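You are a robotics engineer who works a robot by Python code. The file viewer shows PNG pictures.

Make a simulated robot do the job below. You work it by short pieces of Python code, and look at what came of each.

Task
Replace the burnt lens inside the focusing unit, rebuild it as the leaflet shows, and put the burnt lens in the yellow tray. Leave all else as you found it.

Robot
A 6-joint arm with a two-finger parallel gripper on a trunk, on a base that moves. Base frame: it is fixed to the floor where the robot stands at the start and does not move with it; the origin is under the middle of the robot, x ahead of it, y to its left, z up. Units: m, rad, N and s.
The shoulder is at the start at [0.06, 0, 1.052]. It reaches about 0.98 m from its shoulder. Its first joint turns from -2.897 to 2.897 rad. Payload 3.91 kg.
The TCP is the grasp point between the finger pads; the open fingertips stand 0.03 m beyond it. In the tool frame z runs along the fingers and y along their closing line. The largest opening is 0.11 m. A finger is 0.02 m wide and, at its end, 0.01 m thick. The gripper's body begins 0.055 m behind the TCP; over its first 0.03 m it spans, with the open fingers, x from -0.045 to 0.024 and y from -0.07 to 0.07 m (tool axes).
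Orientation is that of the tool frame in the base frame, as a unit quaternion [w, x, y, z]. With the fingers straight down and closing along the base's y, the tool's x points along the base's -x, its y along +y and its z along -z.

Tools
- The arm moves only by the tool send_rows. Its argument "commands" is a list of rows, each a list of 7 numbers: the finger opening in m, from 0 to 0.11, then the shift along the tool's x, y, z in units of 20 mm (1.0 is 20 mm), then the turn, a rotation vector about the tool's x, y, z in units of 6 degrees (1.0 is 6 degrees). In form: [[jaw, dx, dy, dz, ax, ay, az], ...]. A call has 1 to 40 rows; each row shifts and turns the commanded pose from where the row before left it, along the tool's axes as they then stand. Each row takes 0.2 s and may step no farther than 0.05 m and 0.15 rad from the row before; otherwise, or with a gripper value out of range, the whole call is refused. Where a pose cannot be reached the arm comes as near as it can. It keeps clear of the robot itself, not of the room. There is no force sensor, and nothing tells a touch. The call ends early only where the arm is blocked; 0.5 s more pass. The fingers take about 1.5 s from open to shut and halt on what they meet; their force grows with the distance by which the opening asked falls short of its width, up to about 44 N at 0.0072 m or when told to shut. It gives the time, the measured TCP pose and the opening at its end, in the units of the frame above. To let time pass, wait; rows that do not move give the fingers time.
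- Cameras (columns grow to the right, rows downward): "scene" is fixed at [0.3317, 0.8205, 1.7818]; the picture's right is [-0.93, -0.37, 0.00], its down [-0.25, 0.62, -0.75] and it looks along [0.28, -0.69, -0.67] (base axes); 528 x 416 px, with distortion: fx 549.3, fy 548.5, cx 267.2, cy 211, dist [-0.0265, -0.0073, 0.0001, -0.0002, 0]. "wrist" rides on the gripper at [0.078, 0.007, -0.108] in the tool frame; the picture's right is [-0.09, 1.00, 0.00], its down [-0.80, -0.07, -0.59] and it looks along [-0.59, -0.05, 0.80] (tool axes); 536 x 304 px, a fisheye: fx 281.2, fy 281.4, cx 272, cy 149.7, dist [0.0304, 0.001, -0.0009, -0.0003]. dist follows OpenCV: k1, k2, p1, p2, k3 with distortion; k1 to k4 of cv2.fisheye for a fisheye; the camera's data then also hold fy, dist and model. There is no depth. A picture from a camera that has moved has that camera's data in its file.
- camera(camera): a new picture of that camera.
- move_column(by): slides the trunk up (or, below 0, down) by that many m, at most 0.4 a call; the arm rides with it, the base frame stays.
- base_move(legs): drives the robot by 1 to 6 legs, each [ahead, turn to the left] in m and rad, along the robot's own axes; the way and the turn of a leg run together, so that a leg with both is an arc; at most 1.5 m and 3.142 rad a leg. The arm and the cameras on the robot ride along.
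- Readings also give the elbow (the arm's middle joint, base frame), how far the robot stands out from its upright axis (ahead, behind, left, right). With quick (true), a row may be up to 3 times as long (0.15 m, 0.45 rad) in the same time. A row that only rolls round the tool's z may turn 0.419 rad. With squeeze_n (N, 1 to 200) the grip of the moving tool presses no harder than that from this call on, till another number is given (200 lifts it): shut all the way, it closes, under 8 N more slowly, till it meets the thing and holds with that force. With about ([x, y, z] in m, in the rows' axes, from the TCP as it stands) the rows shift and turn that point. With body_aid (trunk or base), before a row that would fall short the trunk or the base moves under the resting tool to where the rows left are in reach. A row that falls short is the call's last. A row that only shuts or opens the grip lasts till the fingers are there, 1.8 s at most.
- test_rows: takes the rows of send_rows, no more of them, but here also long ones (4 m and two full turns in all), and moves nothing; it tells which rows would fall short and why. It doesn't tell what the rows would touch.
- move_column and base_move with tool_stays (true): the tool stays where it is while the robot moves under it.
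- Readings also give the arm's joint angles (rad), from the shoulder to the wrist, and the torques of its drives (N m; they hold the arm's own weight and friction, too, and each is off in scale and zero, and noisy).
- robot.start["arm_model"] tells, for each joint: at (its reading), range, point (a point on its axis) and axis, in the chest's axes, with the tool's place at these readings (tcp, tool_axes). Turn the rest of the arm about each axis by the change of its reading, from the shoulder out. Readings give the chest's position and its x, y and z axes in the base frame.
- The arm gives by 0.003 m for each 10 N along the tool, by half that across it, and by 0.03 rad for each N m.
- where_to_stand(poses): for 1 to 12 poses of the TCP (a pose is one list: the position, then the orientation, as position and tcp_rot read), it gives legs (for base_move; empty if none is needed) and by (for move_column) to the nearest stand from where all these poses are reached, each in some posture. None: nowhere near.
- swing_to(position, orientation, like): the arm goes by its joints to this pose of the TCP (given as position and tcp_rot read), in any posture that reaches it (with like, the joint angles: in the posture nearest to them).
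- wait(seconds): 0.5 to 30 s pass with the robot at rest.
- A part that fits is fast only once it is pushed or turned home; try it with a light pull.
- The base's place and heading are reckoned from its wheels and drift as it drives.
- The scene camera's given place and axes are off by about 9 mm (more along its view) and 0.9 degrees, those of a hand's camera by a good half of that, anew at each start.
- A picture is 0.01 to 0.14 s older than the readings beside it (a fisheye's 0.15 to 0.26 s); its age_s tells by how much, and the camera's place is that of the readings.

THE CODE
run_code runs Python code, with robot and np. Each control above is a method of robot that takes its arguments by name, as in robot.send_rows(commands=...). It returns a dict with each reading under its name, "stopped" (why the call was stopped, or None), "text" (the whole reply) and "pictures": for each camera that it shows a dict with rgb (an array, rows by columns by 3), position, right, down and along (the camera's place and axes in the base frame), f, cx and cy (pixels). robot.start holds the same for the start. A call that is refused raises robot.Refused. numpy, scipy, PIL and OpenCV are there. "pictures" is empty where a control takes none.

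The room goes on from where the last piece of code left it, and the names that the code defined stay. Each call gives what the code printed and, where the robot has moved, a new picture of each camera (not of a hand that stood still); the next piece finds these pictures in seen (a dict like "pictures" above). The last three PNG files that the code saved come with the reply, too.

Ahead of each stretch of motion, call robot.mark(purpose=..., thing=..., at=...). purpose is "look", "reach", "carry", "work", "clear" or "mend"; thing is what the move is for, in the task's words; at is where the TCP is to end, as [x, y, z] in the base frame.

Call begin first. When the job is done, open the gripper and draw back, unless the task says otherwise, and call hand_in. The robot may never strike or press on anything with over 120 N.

Request:
begin()

```text
The code runs in /workdir/runs/start0.
t: 0.0
position: [0.4353, -0.2289, 1.0696]
tcp_rot: [0.001, 0.001, 1.0, 0.0]
opening: 0.1101
joint angles: [0.548, 0.173, 0.0, 1.962, 0.0, 1.007, -0.55]
joint torques: [-0.84, -13.85, 0.29, -7.47, 0.02, 0.0, -0.03]
elbow: [0.1517, -0.0538, 1.4379]
trunk travel left (down, up): [-0.477, 0.133]
robot x, y, heading: [-0.0004, -0.001, -0.001]
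stands out: [0.492, 0.26, 0.263, 0.299]
chest position: [-0.0003, -0.0004, 1.0517]
chest axes: [[1.0, 0.0, -0.0001], [0.0, 1.0, 0.0], [0.0001, 0.0, 1.0]]
at 0 s; pictures: scene, wrist
```

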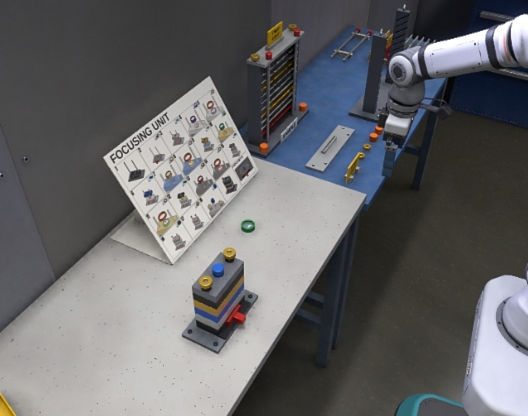

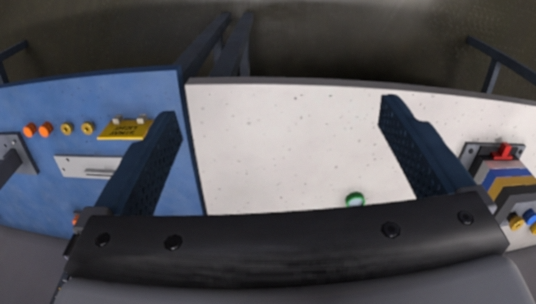

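```python
import numpy as np, cv2
from PIL import Image
s=robot.start
for k,v in s.items():
    if k!='pictures': print(k, v)
for k,p in s['pictures'].items():
    print(k,{a:(b if a!='rgb' else b.shape) for a,b in p.items()})
def up(img,name,box=None,k=3):
    if box: img=img[box[1]:box[3],box[0]:box[2]]
    im=cv2.resize(img,None,fx=k,fy=k,interpolation=cv2.INTER_CUBIC)
    Image.fromarray(im).save(name)
sc=s['pictures']['scene']['rgb']
up(sc,'a.png',None,3)
up(sc,'b.png',(95,65,270,275),6)
up(sc,'c.png',(160,205,290,365),7)
```

```text
stopped None
text t: 0.0
position: [0.4353, -0.2289, 1.0696]
tcp_rot: [0.001, 0.001, 1.0, 0.0]
opening: 0.1101
joint angles: [0.548, 0.173, 0.0, 1.962, 0.0, 1.007, -0.55]
joint torques: [-0.84, -13.85, 0.29, -7.47, 0.02, 0.0, -0.03]
elbow: [0.1517, -0.0538, 1.4379]
trunk travel left (down, up): [-0.477, 0.133]
robot x, y, heading: [-0.0004, -0.001, -0.001]
stands out: [0.492, 0.26, 0.263, 0.299]
chest position: [-0.0003, -0.0004, 1.0517]
chest axes: [[1.0, 0.0, -0.0001], [0.0, 1.0, 0.0], [0.0001, 0.0, 1.0]]
t 0.0
position [0.4353, -0.2289, 1.0696]
tcp_rot [0.001, 0.001, 1.0, 0.0]
opening 0.1101
joint angles [0.548, 0.173, 0.0, 1.962, 0.0, 1.007, -0.55]
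joint torques [-0.84, -13.85, 0.29, -7.47, 0.02, 0.0, -0.03]
elbow [0.1517, -0.0538, 1.4379]
trunk travel left (down, up) [-0.477, 0.133]
robot x, y, heading [-0.0004, -0.001, -0.001]
stands out [0.492, 0.26, 0.263, 0.299]
chest position [-0.0003, -0.0004, 1.0517]
chest axes [[1.0, 0.0, -0.0001], [0.0, 1.0, 0.0], [0.0001, 0.0, 1.0]]
arm_model {'at': [0.54891, 0.17314, 0.0, 1.96105, 0.0, 1.00723, -0.54891], 'range': [[-2.86234, 2.86234], [-1.46608, 2.05949], [0.0, 0.0], [0.03491, 2.56563], [-2.86234, 2.86234], [-2.00713, 2.00713], [-3.00197, 3.00197]], 'point': [[0.0599, 0.0, -0.1598], [0.0599, 0.0, 0.0002], [0.0775, -0.0108, 0.1184], [0.1505, -0.0554, 0.3877], [0.2531, -0.1181, 0.3564], [0.4345, -0.2291, 0.222], [0.4346, -0.2291, 0.152]], 'axis': [[0.0001, 0.0, -1.0], [0.5217, 0.8531, 0.0], [0.0, 0.0, 0.0], [0.5217, 0.8531, 0.0], [0.7213, -0.4411, -0.5341], [0.5217, 0.8531, 0.0], [0.0001, -0.0001, -1.0]], 'slides': [False, False, False, False, False, False, False], 'tcp': [0.4346, -0.2291, 0.017], 'tool_axes': [[-1.0, -0.0001, -0.0001], [-0.0001, 1.0, -0.0001], [0.0001, -0.0001, -1.0]]}
scene {'position': array([0.3317, 0.8205, 1.7818]), 'right': array([-0.9278, -0.373 ,  0.    ]), 'down': array([-0.2481,  0.6171, -0.7468]), 'along': array([ 0.2786, -0.6929, -0.6651]), 'f': 549.3, 'cx': 267.2, 'cy': 211.0, 'fy': 548.5, 'dist': array([-0.0265, -0.0073,  0.0001, -0.0002,  0.    ]), 'model': 'radial', 'age_s': 0.096, 'rgb': (416, 528, 3)}
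wrist {'position': array([ 0.3561, -0.2216,  1.1762]), 'right': array([ 0.0886,  0.996 , -0.    ]), 'down': array([ 0.8017, -0.0714,  0.5934]), 'along': array([ 0.5911, -0.0526, -0.8049]), 'f': 281.2, 'cx': 272.0, 'cy': 149.7, 'fy': 281.4, 'dist': array([ 0.0304,  0.001 , -0.0009, -0.0003]), 'model': 'fisheye', 'age_s': 0.176, 'rgb': (304, 536, 3)}
at 0 s; pictures: a.png, b.png, c.png
```

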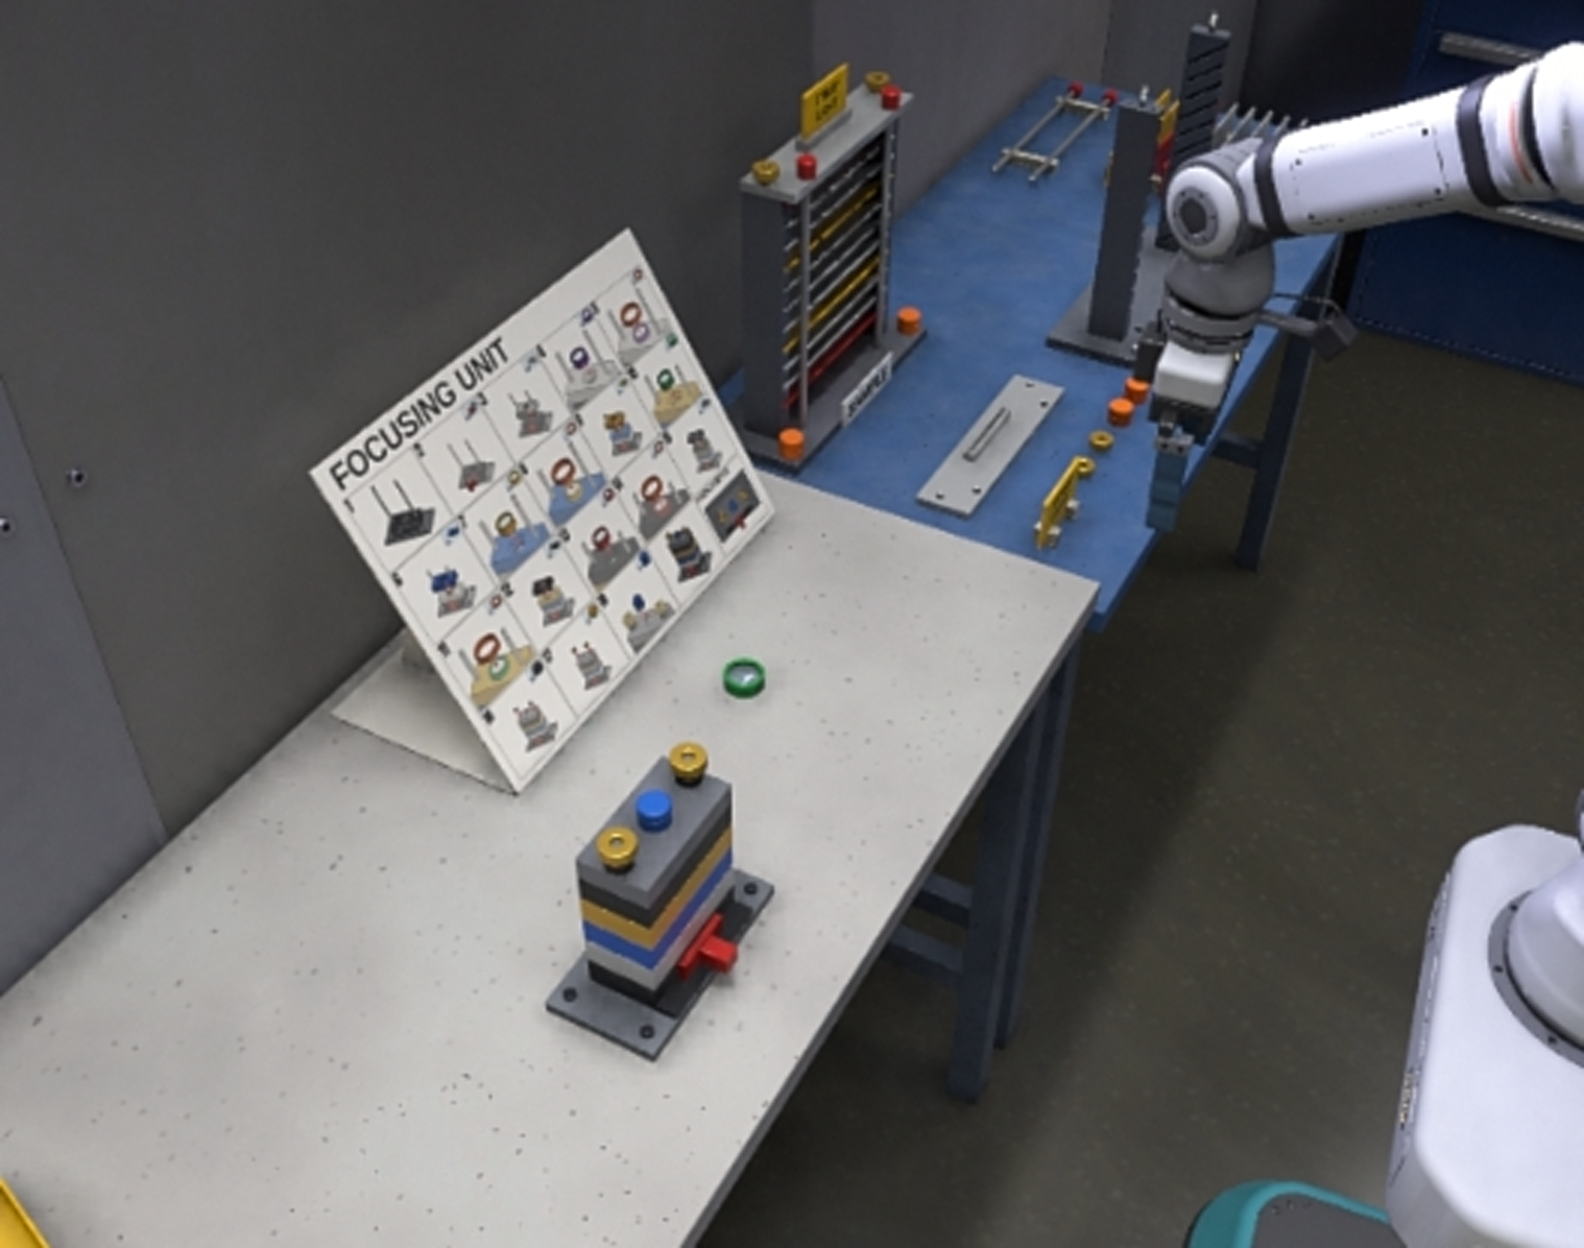

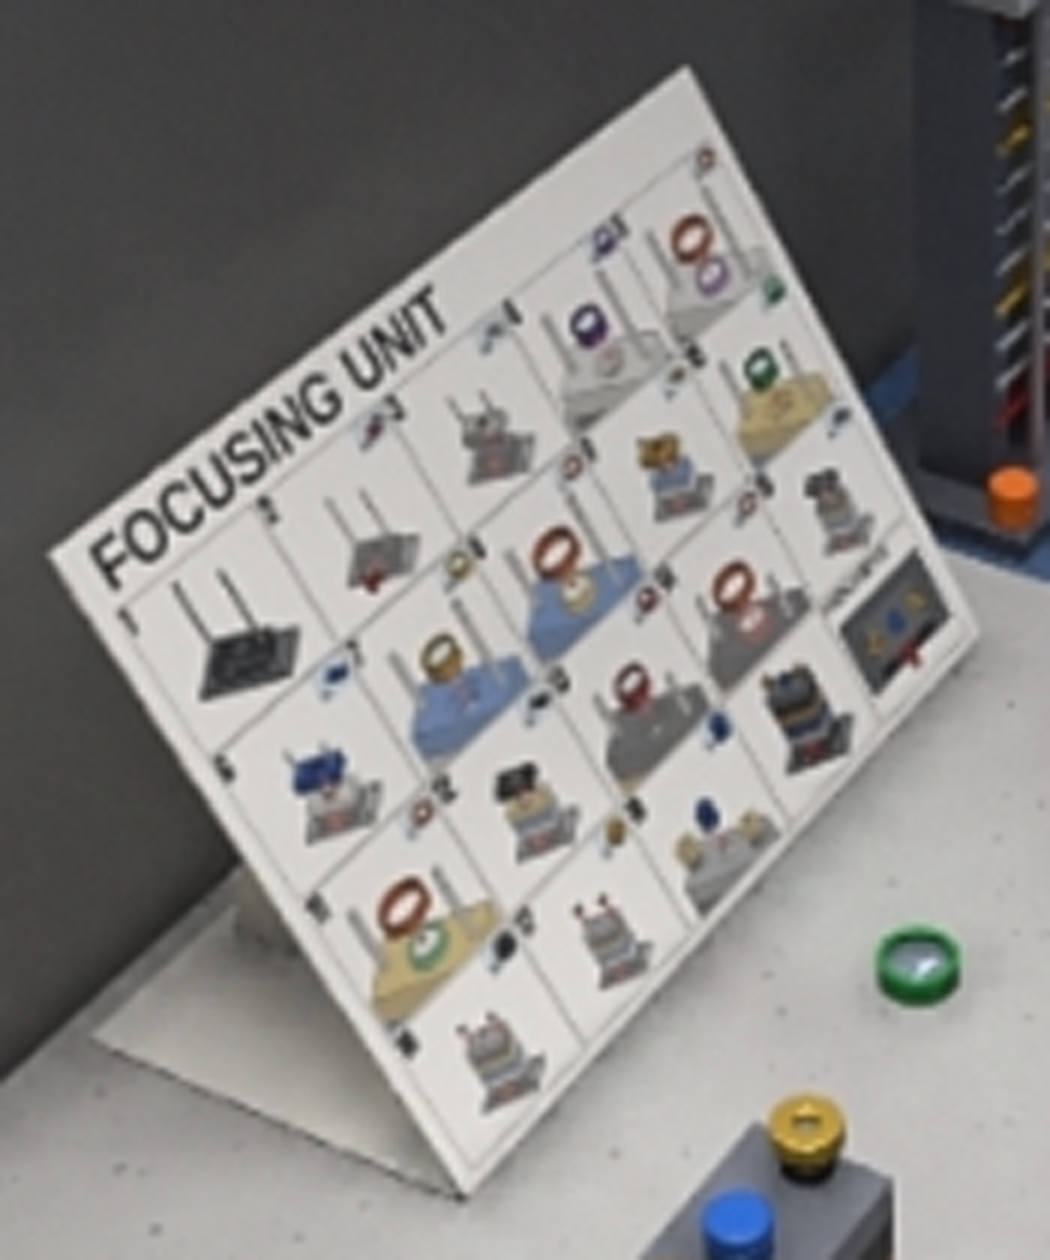

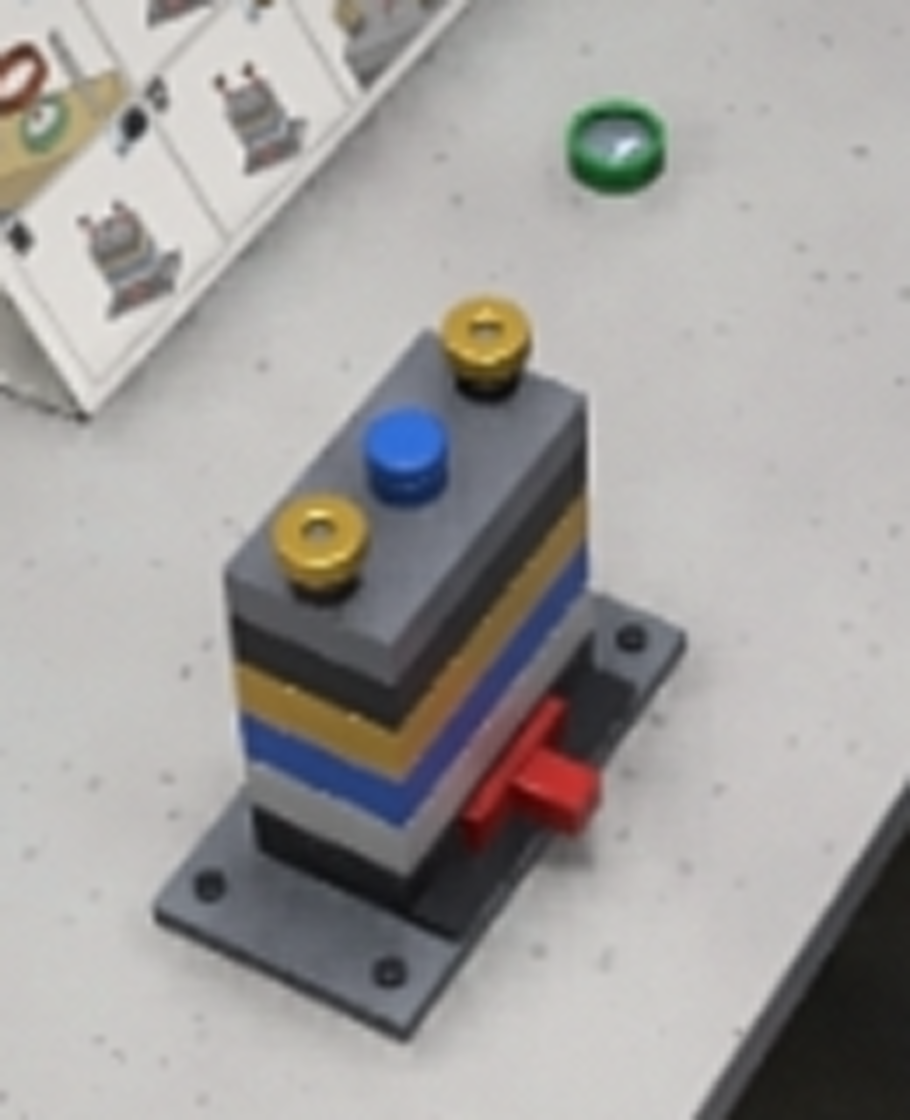

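```python
from scipy.spatial.transform import Rotation as R
from scipy.optimize import least_squares
def Kof(p): return np.array([[p['f'],0,p['cx']],[0,p.get('fy',p['f']),p['cy']],[0,0,1.]])
def Rof(p): return np.stack([p['right'],p['down'],p['along']],1)
def ray(p,uv):
    uv=np.array(uv,float).reshape(-1,1,2)
    if p['model']=='fisheye':
        n=cv2.fisheye.undistortPoints(uv,Kof(p),np.array(p['dist'],float))
    else:
        n=cv2.undistortPoints(uv,Kof(p),np.array(p['dist'],float))
    n=n.reshape(-1,2); d=np.c_[n,np.ones(len(n))]@Rof(p).T
    d/=np.linalg.norm(d,axis=1,keepdims=True)
    return d if len(d)>1 else d[0]
def proj(p,X):
    X=np.array(X,float).reshape(-1,3)
    c=(X-p['position'])@Rof(p)
    if p['model']=='fisheye':
        r=np.hypot(c[:,0],c[:,1]); th=np.arctan2(r,c[:,2]); k=p['dist']
        td=th*(1+k[0]*th**2+k[1]*th**4+k[2]*th**6+k[3]*th**8)
        sc=td/np.maximum(r,1e-12)
        uv=np.c_[p['f']*sc*c[:,0]+p['cx'],p['fy']*sc*c[:,1]+p['cy']]
    else:
        uv,_=cv2.projectPoints(c,np.zeros(3),np.zeros(3),Kof(p),np.array(p['dist'],float)); uv=uv.reshape(-1,2)
    return uv if len(uv)>1 else uv[0]
def onz(p,uv,z):
    d=ray(p,uv); o=np.array(p['position'])
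    t=(z-o[2])/d[...,2]
    return o+d*t[...,None] if d.ndim>1 else o+d*t
def tri(obs):
    A=np.zeros((3,3));b=np.zeros(3)
    for p,uv in obs:
        d=ray(p,uv);M=np.eye(3)-np.outer(d,d);A+=M;b+=M@p['position']
    X=np.linalg.solve(A,b)
    return X,[np.round(proj(p,X)-uv,1) for p,uv in obs]
S0=s['pictures']['scene'];W0=s['pictures']['wrist']
np.set_printoptions(precision=4,suppress=True,linewidth=150)
print('lens',tri([(S0,(248,225.5)),(W0,(355,199))]))
print('corner',tri([(S0,(365.5,194)),(W0,(186,83))]))
print('nut',tri([(S0,(229,253)),(W0,(517,222))]))
print('red',tri([(S0,(241,317)),(W0,(507,149))]))
up(W0['rgb'],'a.png',None,3)
src=np.float32([[103,157],[209.5,76],[258.5,171.5],[172,264.5]])
H=cv2.getPerspectiveTransform(src,np.float32([[0,0],[1500,0],[1500,1100],[0,1100]]))
Image.fromarray(cv2.warpPerspective(sc,H,(1500,1100),flags=cv2.INTER_CUBIC)).save('b.png')
```

```text
lens (array([ 0.7513, -0.1014,  0.8239]), [array([1.3, 2.2]), array([-1. ,  3.3])])
corner (array([ 0.5076, -0.3639,  0.801 ]), [array([2.1, 1.8]), array([-0.5,  5.3])])
nut (array([0.6841, 0.1396, 0.9815]), [array([1.9, 2.8]), array([-1.1,  4.1])])
red (array([0.6394, 0.1869, 0.8528]), [array([2.6, 2.6]), array([-0.9,  4. ])])
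at 0 s; pictures: a.png, b.png
```

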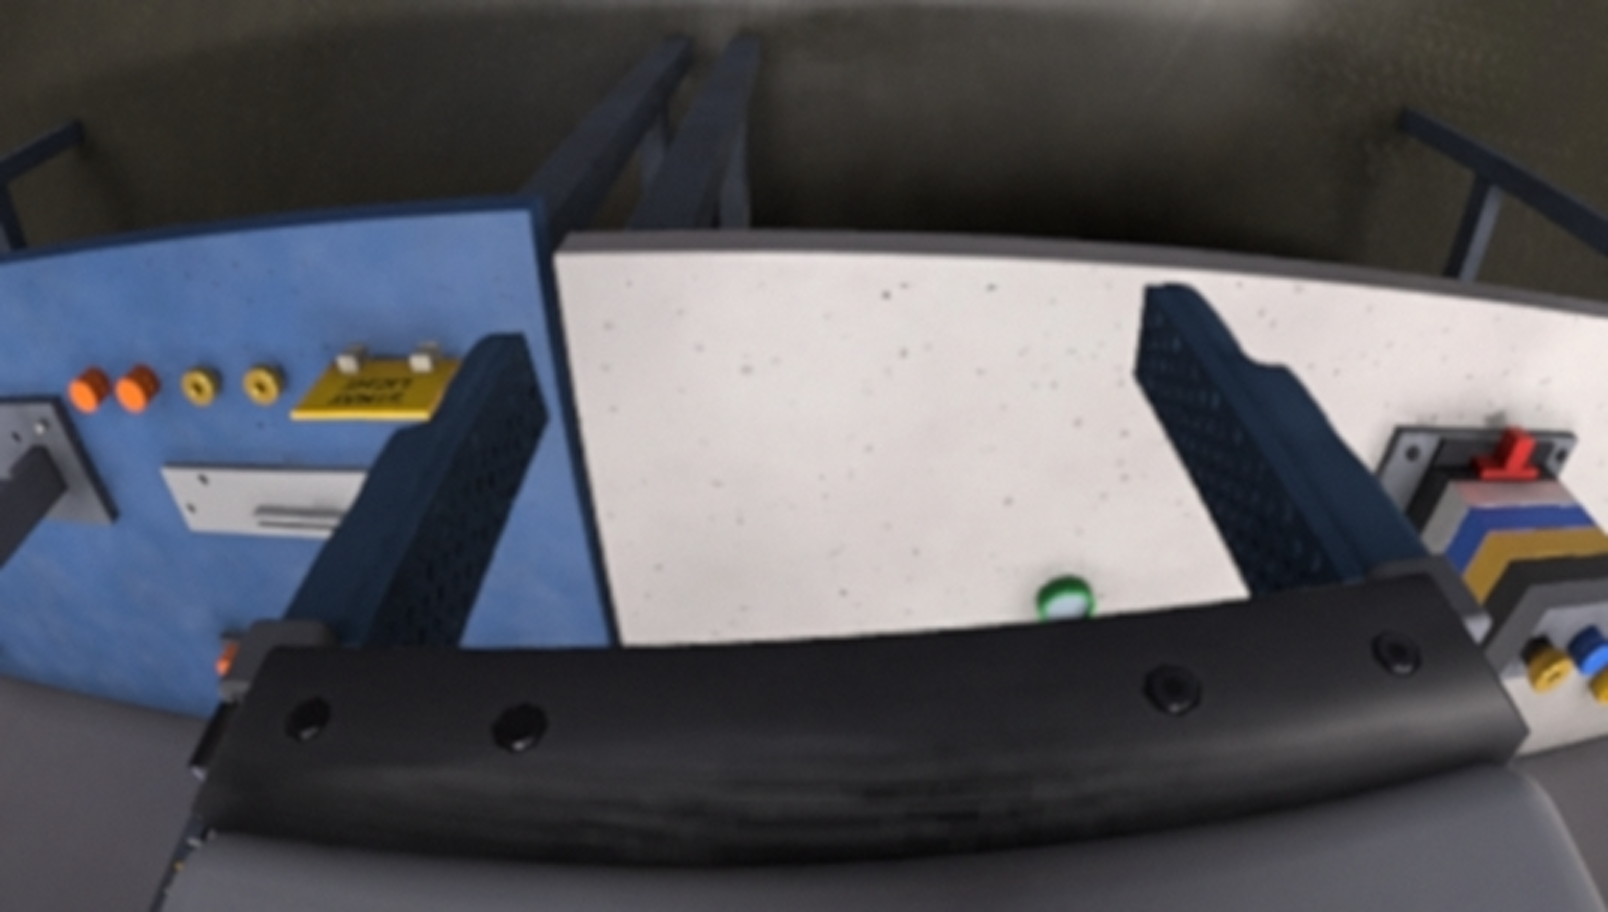

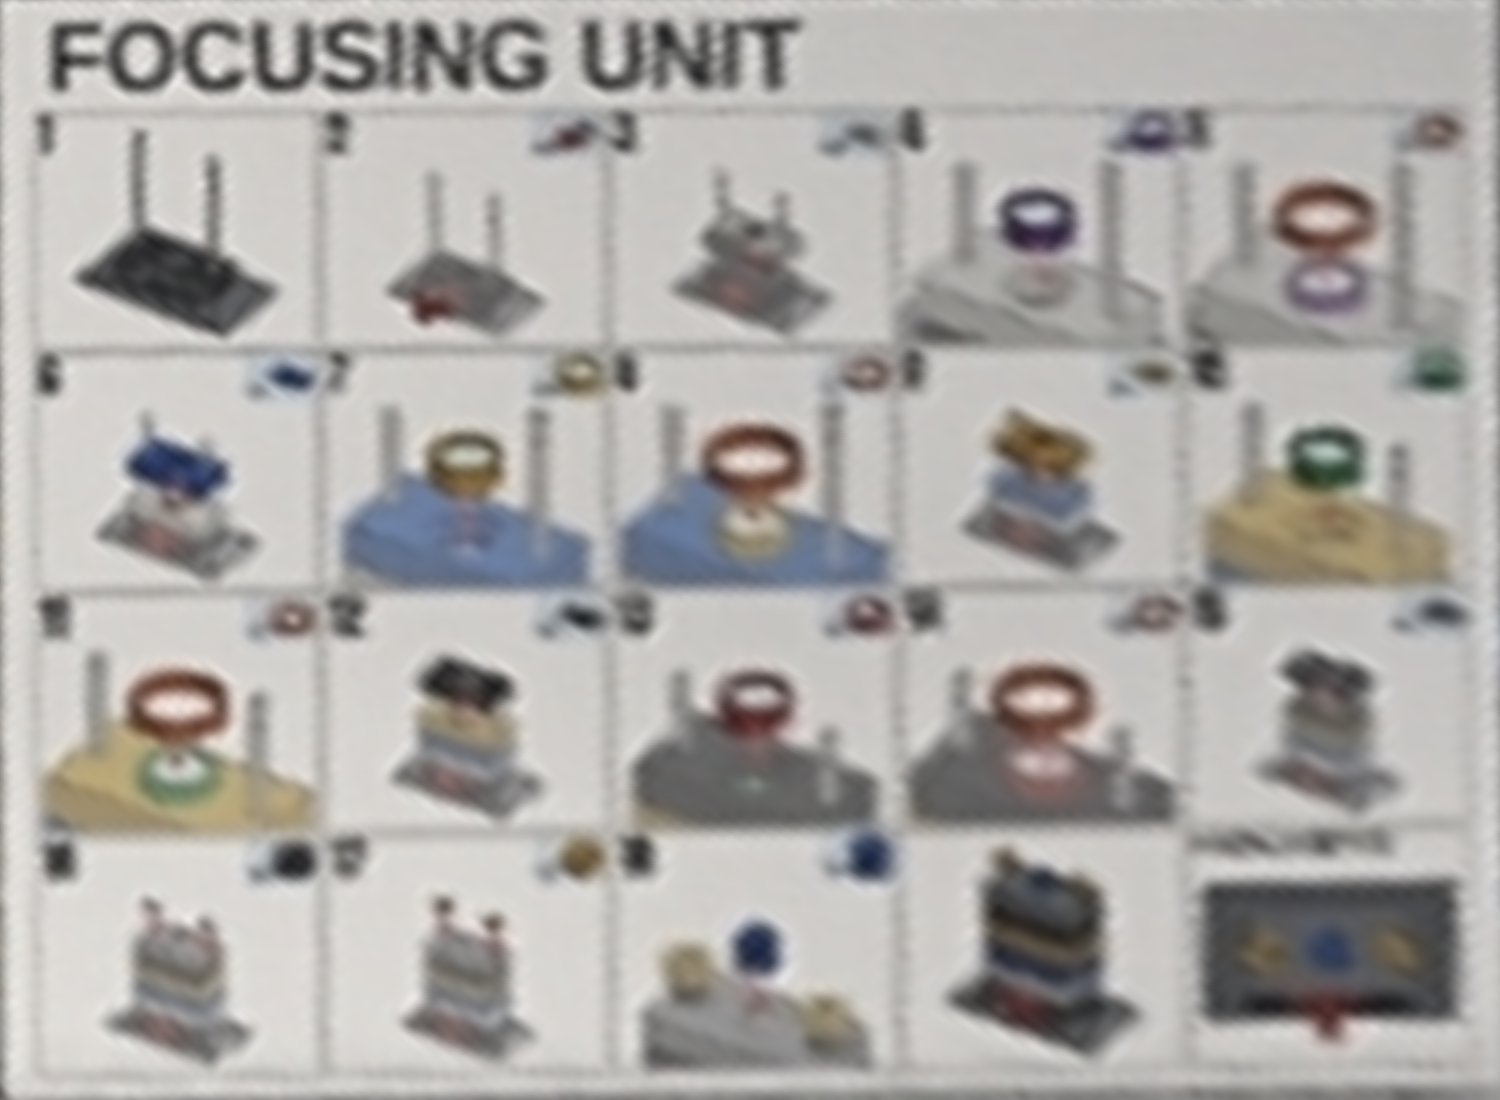

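```python
import time
zt=0.81
for n,uv in dict(lens=(248,227),corner=(365.5,194),edge2=(232,415),leafBL=(172,264.5),leafBR=(258.5,171.5),leafback=(110.5,238),tray1=(0,393),tray2=(15,415),b1=(182.3,334.5),b2=(217.7,352.5),b3=(257.8,296.5),wall=(0,332),wall2=(130,215)).items():
    print(n,onz(S0,uv,zt))
# leaflet as a rectangle
def f(x):
    o=x[:3];Rm=R.from_rotvec(x[3:6]).as_matrix();w,h=x[6:8]
    P=np.array([o+Rm@[0,h,0],o+Rm@[w,h,0],o+Rm@[w,0,0],o])
    return np.r_[(proj(S0,P)-src).ravel(),(o[2]-zt)*1000]
Rm0=np.stack([[0,-1,0],[0.5,0,0.866],np.cross([0,-1,0],[0.5,0,0.866])],1)
r=least_squares(f,np.r_[onz(S0,(172,264.5),zt),R.from_matrix(Rm0).as_rotvec(),0.4,0.3])
print(r.x,r.fun,R.from_rotvec(r.x[3:6]).as_matrix())
LO=r.x[:3];LR=R.from_rotvec(r.x[3:6]).as_matrix();LW,LH=r.x[6:8]
print(LO+LR@[LW/2,LH/2,0])
up(sc,'a.png',(0,350,100,416),8)
ims=[robot.camera(camera='scene')['pictures']['scene']['rgb'].astype(float) for i in range(12)]
avg=np.mean(ims,0); print(np.std(ims,0).mean())
av8=avg.round().astype(np.uint8)
Image.fromarray(cv2.warpPerspective(av8,H,(1500,1100),flags=cv2.INTER_LANCZOS4)).save('b.png')
up(av8,'c.png',(175,240,265,360),10)
```

```text
lens [ 0.7615 -0.1159  0.81  ]
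corner [ 0.5135 -0.3586  0.81  ]
edge2 [0.5846 0.369  0.81  ]
leafBL [0.8786 0.0726 0.81  ]
leafBR [ 0.8264 -0.3423  0.81  ]
leafback [1.0677 0.051  0.81  ]
tray1 [1.0231 0.499  0.81  ]
tray2 [0.9644 0.5244 0.81  ]
b1 [0.7587 0.2423 0.81  ]
b2 [0.6694 0.2546 0.81  ]
b3 [0.6497 0.0866 0.81  ]
wall [1.1248 0.3846 0.81  ]
wall2 [ 1.0692 -0.0419  0.81  ]
[ 0.8786  0.0727  0.81    0.785  -0.9    -1.5163  0.4161  0.3046] [ 0.0142 -0.0025 -0.0148  0.0001  0.0143 -0.0034 -0.0142  0.0056 -0.    ] [[-0.1281  0.4791 -0.8684]
 [-0.9918 -0.0578  0.1144]
 [ 0.0046  0.8759  0.4825]]
[ 0.9249 -0.1425  0.9443]
0.7410914749859366
at 0 s; pictures: a.png, b.png, c.png
```

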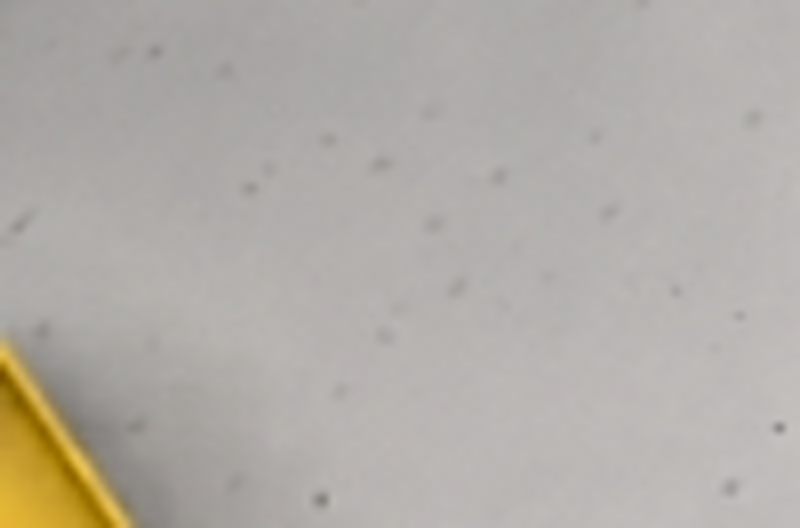

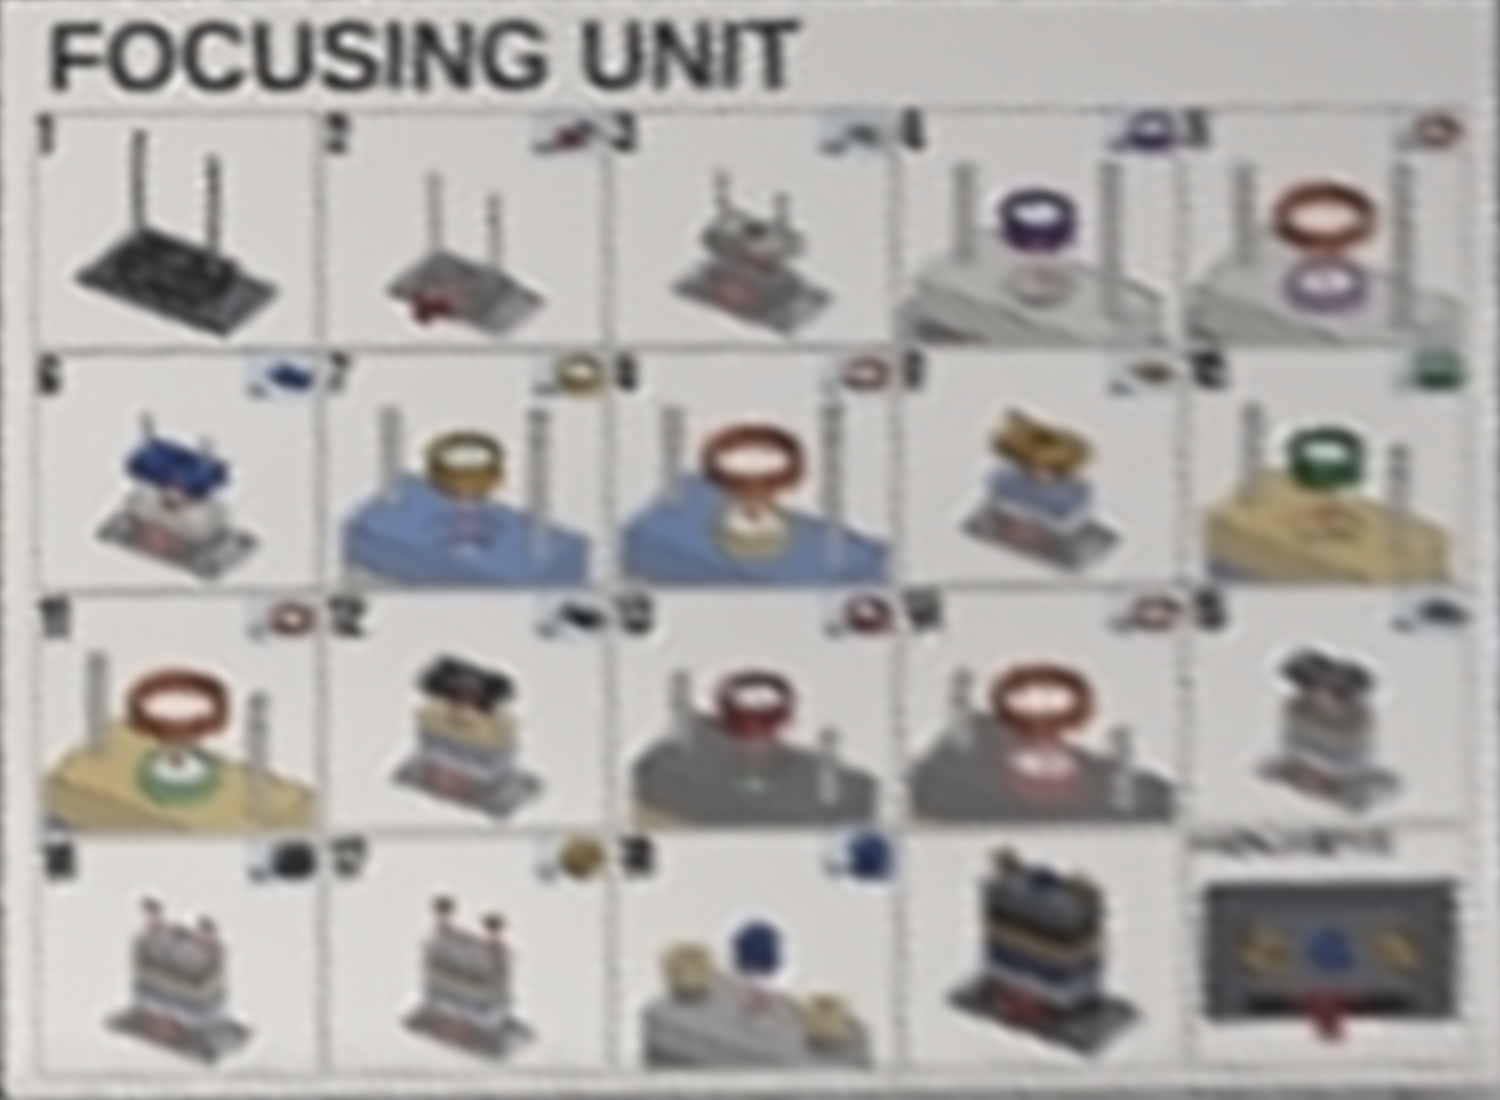

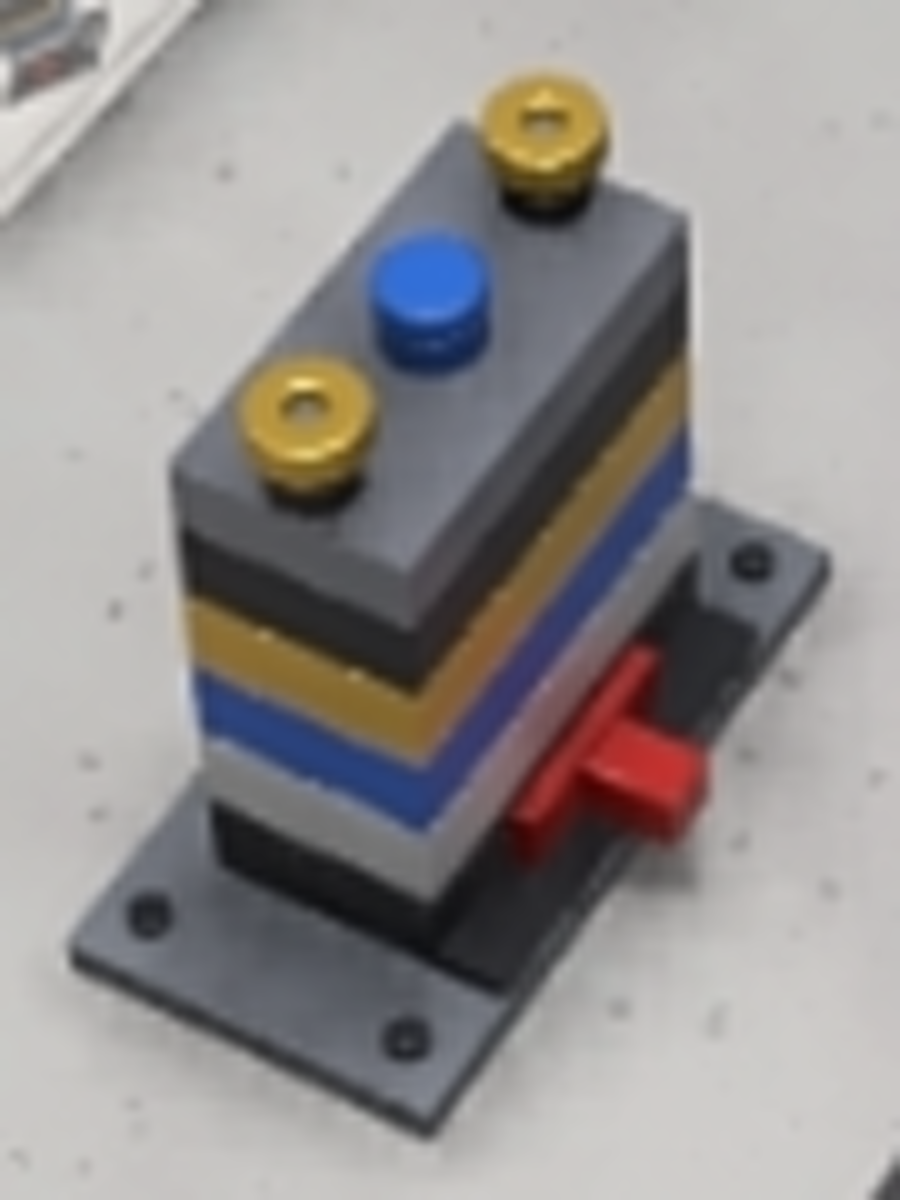

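```python
print(onz(S0,[(470,350),(478,300),(465,400)],0.89), onz(S0,[(395,414),(420,393)],0.25))
LOG=[]
def keep(r,tag):
    global cur
    cur=r
    print(tag,'t',r['t'],'pos',r['position'],'rot',r['tcp_rot'],'open',r['opening'],'stop',r['stopped'])
    return r
robot.mark(purpose='reach',thing='focusing unit',at=[0.677,0.506,1.07])
r=keep(robot.base_move(legs=[[0,0.917]]),'turn')
print(r['text'])
```

```text
[[ 0.197   0.1177  0.89  ]
 [ 0.196  -0.0138  0.89  ]
 [ 0.1927  0.228   0.89  ]] [[ 0.2817 -0.0738  0.25  ]
 [ 0.225  -0.1704  0.25  ]]
turn t 3.4 pos [0.4536, 0.2094, 1.0702] rot [0.0, -0.452, 0.892, 0.0] open 0.1101 stop None
t: 3.4
position: [0.4536, 0.2094, 1.0702]
tcp_rot: [0.0, -0.452, 0.892, 0.0]
opening: 0.1101
joint angles: [0.548, 0.173, 0.0, 1.96, 0.0, 1.009, -0.55]
joint torques: [-0.62, -14.17, 0.23, -7.28, 0.1, 0.02, -0.07]
elbow: [0.1446, 0.081, 1.4401]
trunk travel left (down, up): [-0.477, 0.133]
robot x, y, heading: [0.0124, -0.0065, 0.939]
stands out: [0.491, 0.26, 0.263, 0.299]
chest position: [0.0132, -0.0052, 1.0522]
chest axes: [[0.591, 0.8067, 0.0001], [-0.8067, 0.591, -0.0001], [-0.0002, 0.0, 1.0]]
at 3 s; pictures: scene, wrist
```

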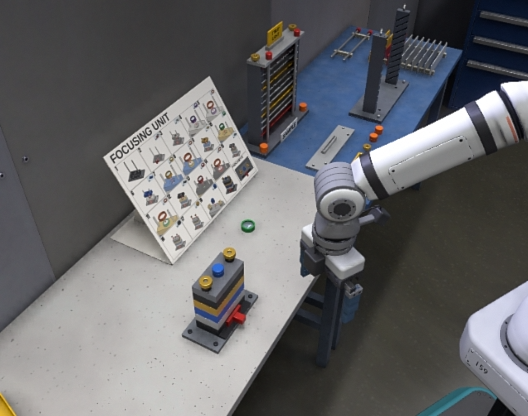

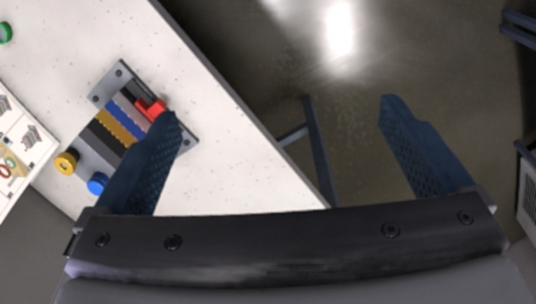

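```python
W1=seen['wrist'];S1=seen['scene']
for uv in [(307,97),(503,28),(505,12),(518,145),(520,205),(535,240)]:
    print(uv,onz(W1,uv,0.0),onz(W1,uv,0.3))
print(onz(W1,[(150,0),(240,108),(325,207)],0.81))
print(onz(S1,[(462,345),(470,320),(490,395)],0.89))
up(W1['rgb'],'a.png',None,3)
```

```text
(307, 97) [0.6537 0.6844 0.    ] [0.5897 0.5486 0.3   ]
(503, 28) [-0.3826  0.9962  0.    ] [-0.1824  0.781   0.3   ]
(505, 12) [-0.4273  0.926   0.    ] [-0.2157  0.7287  0.3   ]
(518, 145) [-0.2982  1.8678  0.    ] [-0.1195  1.4304  0.3   ]
(520, 205) [-0.255   2.6765  0.    ] [-0.0874  2.0331  0.3   ]
(535, 240) [-0.4506  3.7664  0.    ] [-0.2331  2.8451  0.3   ]
[[0.5415 0.0691 0.81  ]
 [0.5666 0.2671 0.81  ]
 [0.5951 0.5296 0.81  ]]
[[0.2128 0.1117 0.89  ]
 [0.2055 0.045  0.89  ]
 [0.1521 0.2017 0.89  ]]
at 3 s; pictures: a.png
```

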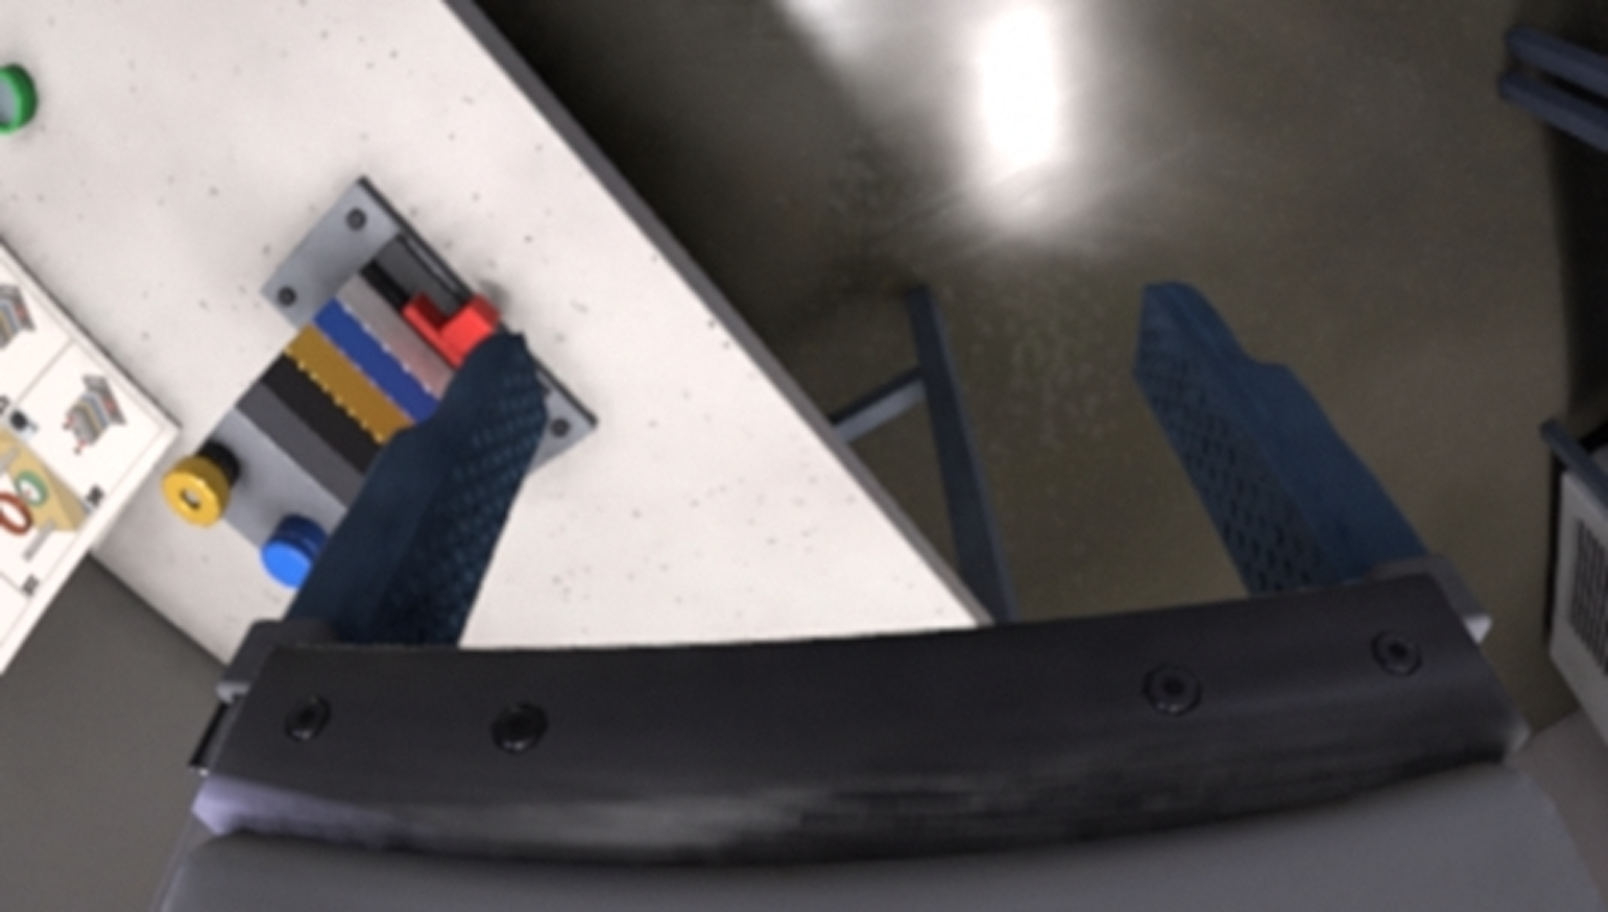

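```python
r=keep(robot.base_move(legs=[[0.375,0]]),'drive')
print(r['text'])
```

```text
drive t 6.5 pos [0.6664, 0.5052, 1.069] rot [0.0, -0.454, 0.891, 0.0] open 0.1101 stop None
t: 6.5
position: [0.6664, 0.5052, 1.069]
tcp_rot: [0.0, -0.454, 0.891, 0.0]
opening: 0.1101
joint angles: [0.548, 0.173, 0.0, 1.96, 0.0, 1.009, -0.548]
joint torques: [-0.52, -14.27, 0.44, -7.01, 0.09, -0.05, -0.09]
elbow: [0.3585, 0.3793, 1.4379]
trunk travel left (down, up): [-0.477, 0.133]
robot x, y, heading: [0.2216, 0.2903, 0.941]
stands out: [0.492, 0.26, 0.263, 0.299]
chest position: [0.2263, 0.29, 1.0525]
chest axes: [[0.5886, 0.8084, -0.0004], [-0.8084, 0.5886, 0.0], [0.0002, 0.0003, 1.0]]
at 6 s; pictures: scene, wrist
```

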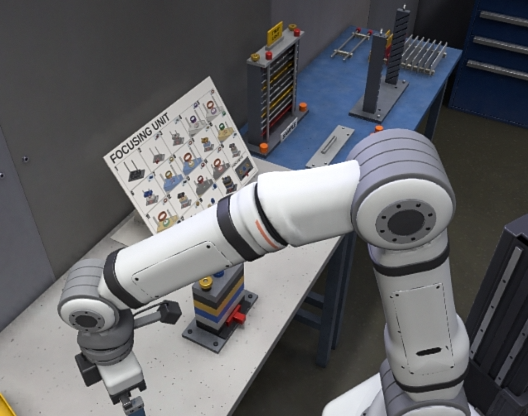

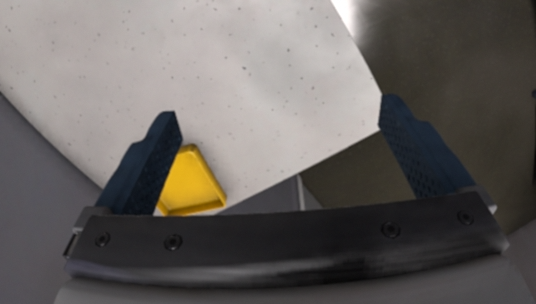

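```python
WT=seen['wrist']
print('tray',onz(WT,[(192,144),(228,203),(165,217),(197,190)],0.83))
def q2R(q): return R.from_quat([q[1],q[2],q[3],q[0]])
def R2q(r):
    q=r.as_quat(); return [q[3],q[0],q[1],q[2]]
RD=R.from_matrix(np.diag([-1.,1,-1]))
def ori(yaw,lean=0):
    # yaw (deg): heading in which the hand camera looks; lean (deg): fingers tipped toward that heading
    return R.from_euler('z',yaw,degrees=True)*R.from_euler('y',-lean,degrees=True)*RD
CP=np.array(cur['position']); CR=ori(np.degrees(0.9415)); CJ=0.11
print((CR.inv()*q2R(cur['tcp_rot'])).as_rotvec())
VIEWS=[]
def snap(tag):
    r=robot.camera(camera='wrist'); p=dict(r['pictures']['wrist'])
    p['tcp']=np.array(cur['position']);p['rot']=q2R(cur['tcp_rot']);p['cp']=CP.copy();p['cr']=CR;p['tag']=tag;p['q']=np.array(cur['joint angles']);p['open']=cur['opening']
    p['chest']=np.array(cur['chest position'])
    VIEWS.append(p); return p
def mkrows(poses):
    rows=[];p,r=CP,CR
    for (P,Rr,j) in poses:
        d=r.inv().apply(P-p)/0.02; a=np.degrees((r.inv()*Rr).as_rotvec())/6
        rows.append([float(j),*map(float,d),*map(float,a)]); p,r=P,Rr
    return rows
def plan(wps,v=0.04,w=0.13,blend=0.02,ease=True):
    # wps: list of (pos, rot, jaw); returns dense poses on a rounded path
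    pts=[(CP,CR,CJ)]
    for wp in wps:
        P,Rr,j=wp
        pts.append((np.array(P,float) if P is not None else pts[-1][0],Rr if Rr is not None else pts[-1][1],j if j is not None else pts[-1][2]))
    vs=v if isinstance(v,(list,tuple)) else [v]*len(wps)
    T=[0]
    for i,(a,b) in enumerate(zip(pts[:-1],pts[1:])):
        rv=(a[1].inv()*b[1]).as_rotvec()
        T.append(T[-1]+max(np.linalg.norm(b[0]-a[0])/vs[i],np.linalg.norm(rv)/w,1e-3))
    n=max(1,int(np.ceil(T[-1]+(1 if ease and T[-1]>2 else 0))))
    if ease and T[-1]>2:
        wts=np.ones(n);wts[0]=wts[-1]=0.5
    else: wts=np.ones(n)
    ts=np.cumsum(wts)/wts.sum()*T[-1]
    out=[]
    for t in ts:
        i=min(np.searchsorted(T,t-1e-9)-1,len(pts)-2);i=max(i,0)
        u=np.clip((t-T[i])/(T[i+1]-T[i]),0,1);a,b=pts[i],pts[i+1]
        out.append((a[0]+(b[0]-a[0])*u,a[1]*R.from_rotvec((a[1].inv()*b[1]).as_rotvec()*u),b[2]))
    return out
HIST=[]
def send(poses,tag='',**kw):
    global CP,CR,CJ,cur
    for i in range(0,len(poses),40):
        ch=poses[i:i+40]
        r=robot.send_rows(commands=mkrows(ch),**kw); cur=r
        CP,CR,CJ=ch[-1][0].copy(),ch[-1][1],ch[-1][2]
        e=np.array(r['position'])-CP; er=(q2R(r['tcp_rot'])*CR.inv()).as_rotvec()
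        HIST.append((tag,CP.copy(),CR,CJ,{k:v for k,v in r.items() if k!='pictures'}))
        print(f"{tag}: t={r['t']} pos={r['position']} err_mm={np.round(e*1000,1)} rot_mrad={np.round(er*1000,0)} open={r['opening']} q={r['joint angles']} tq={r['joint torques']} chz={r['chest position'][2]} stop={r['stopped']}")
        if r['stopped']:
            print(r['text']); raise RuntimeError('stopped')
    return r
def go(wps,tag='',v=0.04,w=0.13,**kw): return send(plan(wps,v,w),tag,**kw)
def test(wps,v=0.04,w=0.13):
    print(robot.test_rows(commands=mkrows(plan(wps,v,w))[:40])['text'])
snap('tray')
test([((0.66,0.22,1.06),ori(-7),0.11),((0.79,-0.06,1.0),ori(-7,28),0.11)])
robot.mark(purpose='look',thing='leaflet',at=[0.80,-0.10,1.0])
go([((0.66,0.22,1.06),ori(-7),0.11)],'pass unit')
p=snap('unit1'); up(p['rgb'],'a.png',None,3)
```

```text
tray [[0.8701 0.5506 0.83  ]
 [0.9237 0.679  0.83  ]
 [1.0575 0.6258 0.83  ]
 [0.9424 0.6201 0.83  ]]
[ 0.     0.    -0.001]
every row is in reach
pass unit: t=9.0 pos=[0.6586, 0.2218, 1.0593] err_mm=[-1.4  1.8 -0.7] rot_mrad=[ 2. -4.  2.] open=0.1101 q=[1.225, 0.127, 0.0, 2.049, 0.003, 0.963, -0.164] tq=[-0.82, -13.42, 0.41, -6.78, -0.08, -0.07, -0.04] chz=1.0525 stop=None
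at 9 s; pictures: scene, wrist, a.png
```

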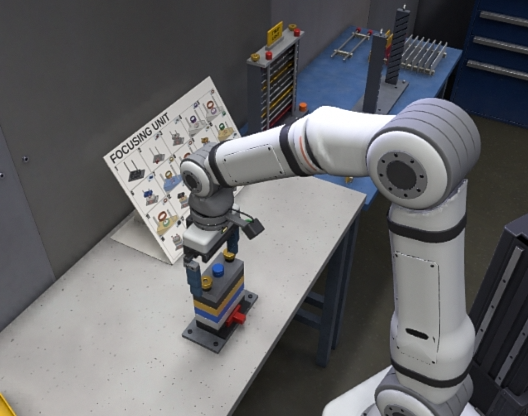

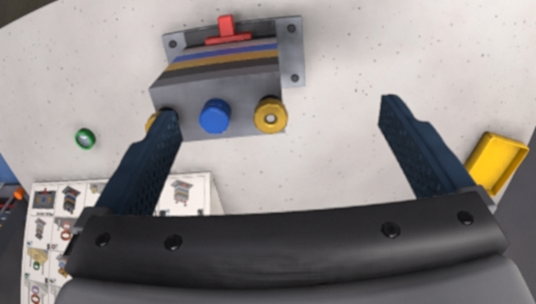

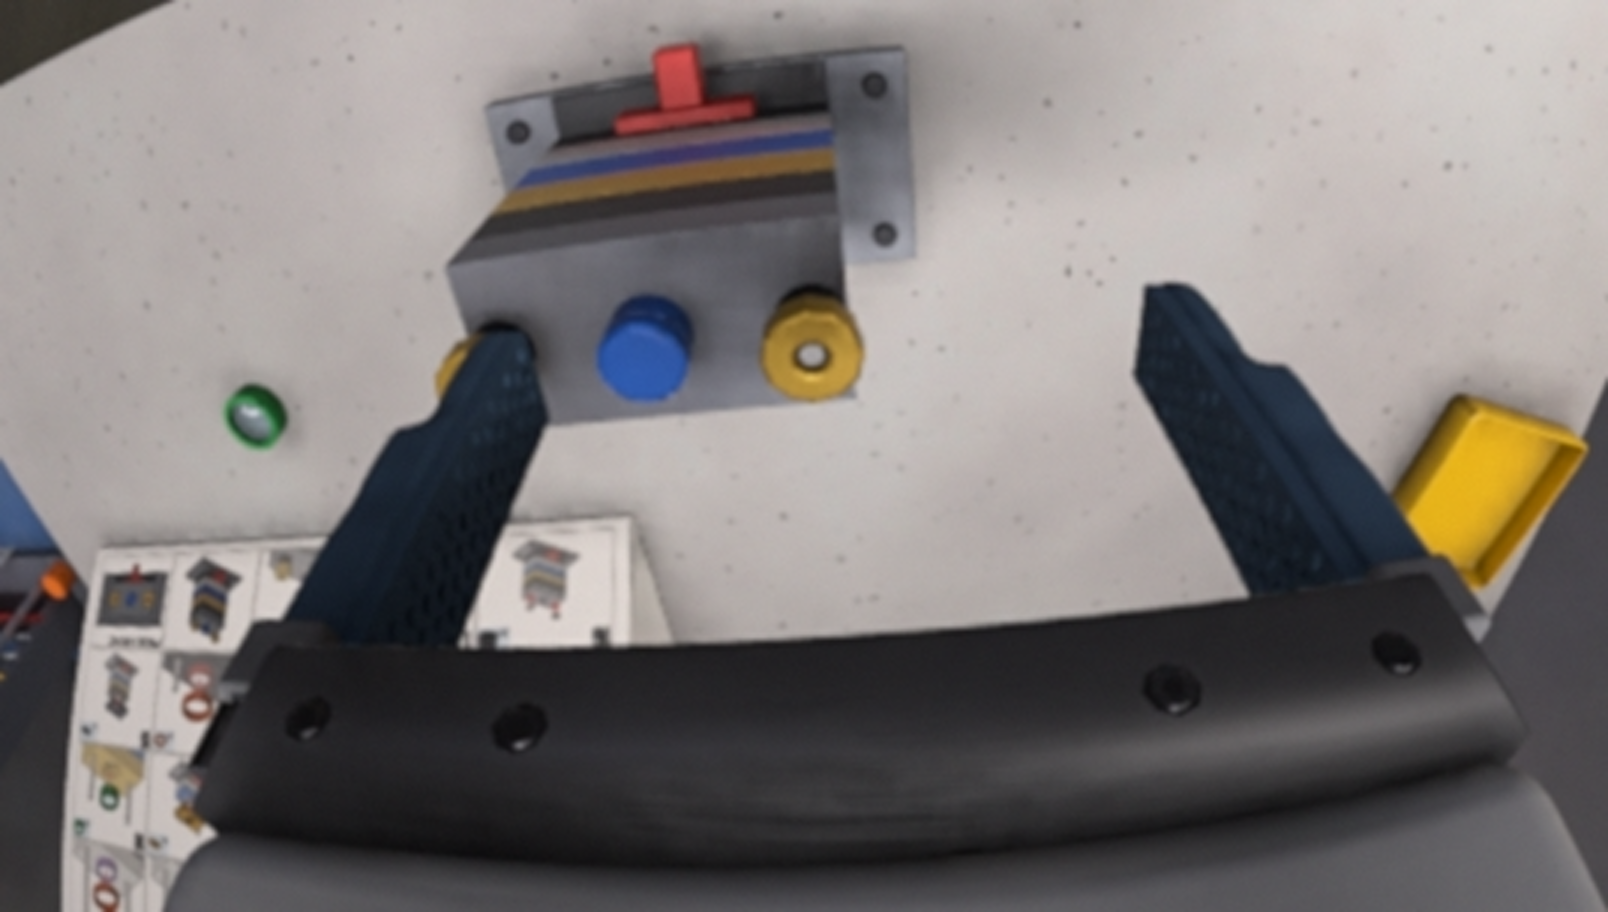

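```python
go([((0.675,0.125,1.06),ori(-7,0),0.11)],'pass unit 2')
p=snap('unit2'); up(p['rgb'],'a.png',None,3)
go([((0.73,-0.03,1.02),ori(-7,10),0.11)],'pass lens')
p=snap('lens1'); up(p['rgb'],'b.png',None,3)
go([((0.825,-0.125,0.985),ori(-7,30),0.11)],'leaflet')
p=snap('leaf1'); up(p['rgb'][::-1,::-1],'c.png',None,3)
```

```text
pass unit 2: t=10.2 pos=[0.6744, 0.1273, 1.0593] err_mm=[-0.6  2.3 -0.7] rot_mrad=[ 4. -4.  2.] open=0.1101 q=[1.415, 0.241, 0.0, 1.901, 0.005, 0.998, -0.356] tq=[-0.79, -16.1, 0.11, -7.34, -0.04, -0.09, -0.06] chz=1.0525 stop=None
pass lens: t=11.9 pos=[0.73, -0.0284, 1.0228] err_mm=[0.  1.6 2.8] rot_mrad=[-1.  0.  1.] open=0.1101 q=[1.635, 0.511, 0.0, 1.6, 0.12, 0.887, -0.642] tq=[-0.71, -20.69, 0.19, -7.7, 0.25, -0.19, -0.05] chz=1.0525 stop=None
leaflet: t=13.4 pos=[0.8263, -0.1243, 0.9852] err_mm=[1.3 0.7 0.2] rot_mrad=[4. 0. 1.] open=0.1101 q=[1.71, 0.771, 0.0, 1.316, 0.497, 0.691, -0.977] tq=[-0.65, -26.57, 0.5, -8.13, 0.38, -0.41, 0.09] chz=1.0525 stop=None
at 13 s; pictures: scene, wrist, a.png, b.png, c.png
```

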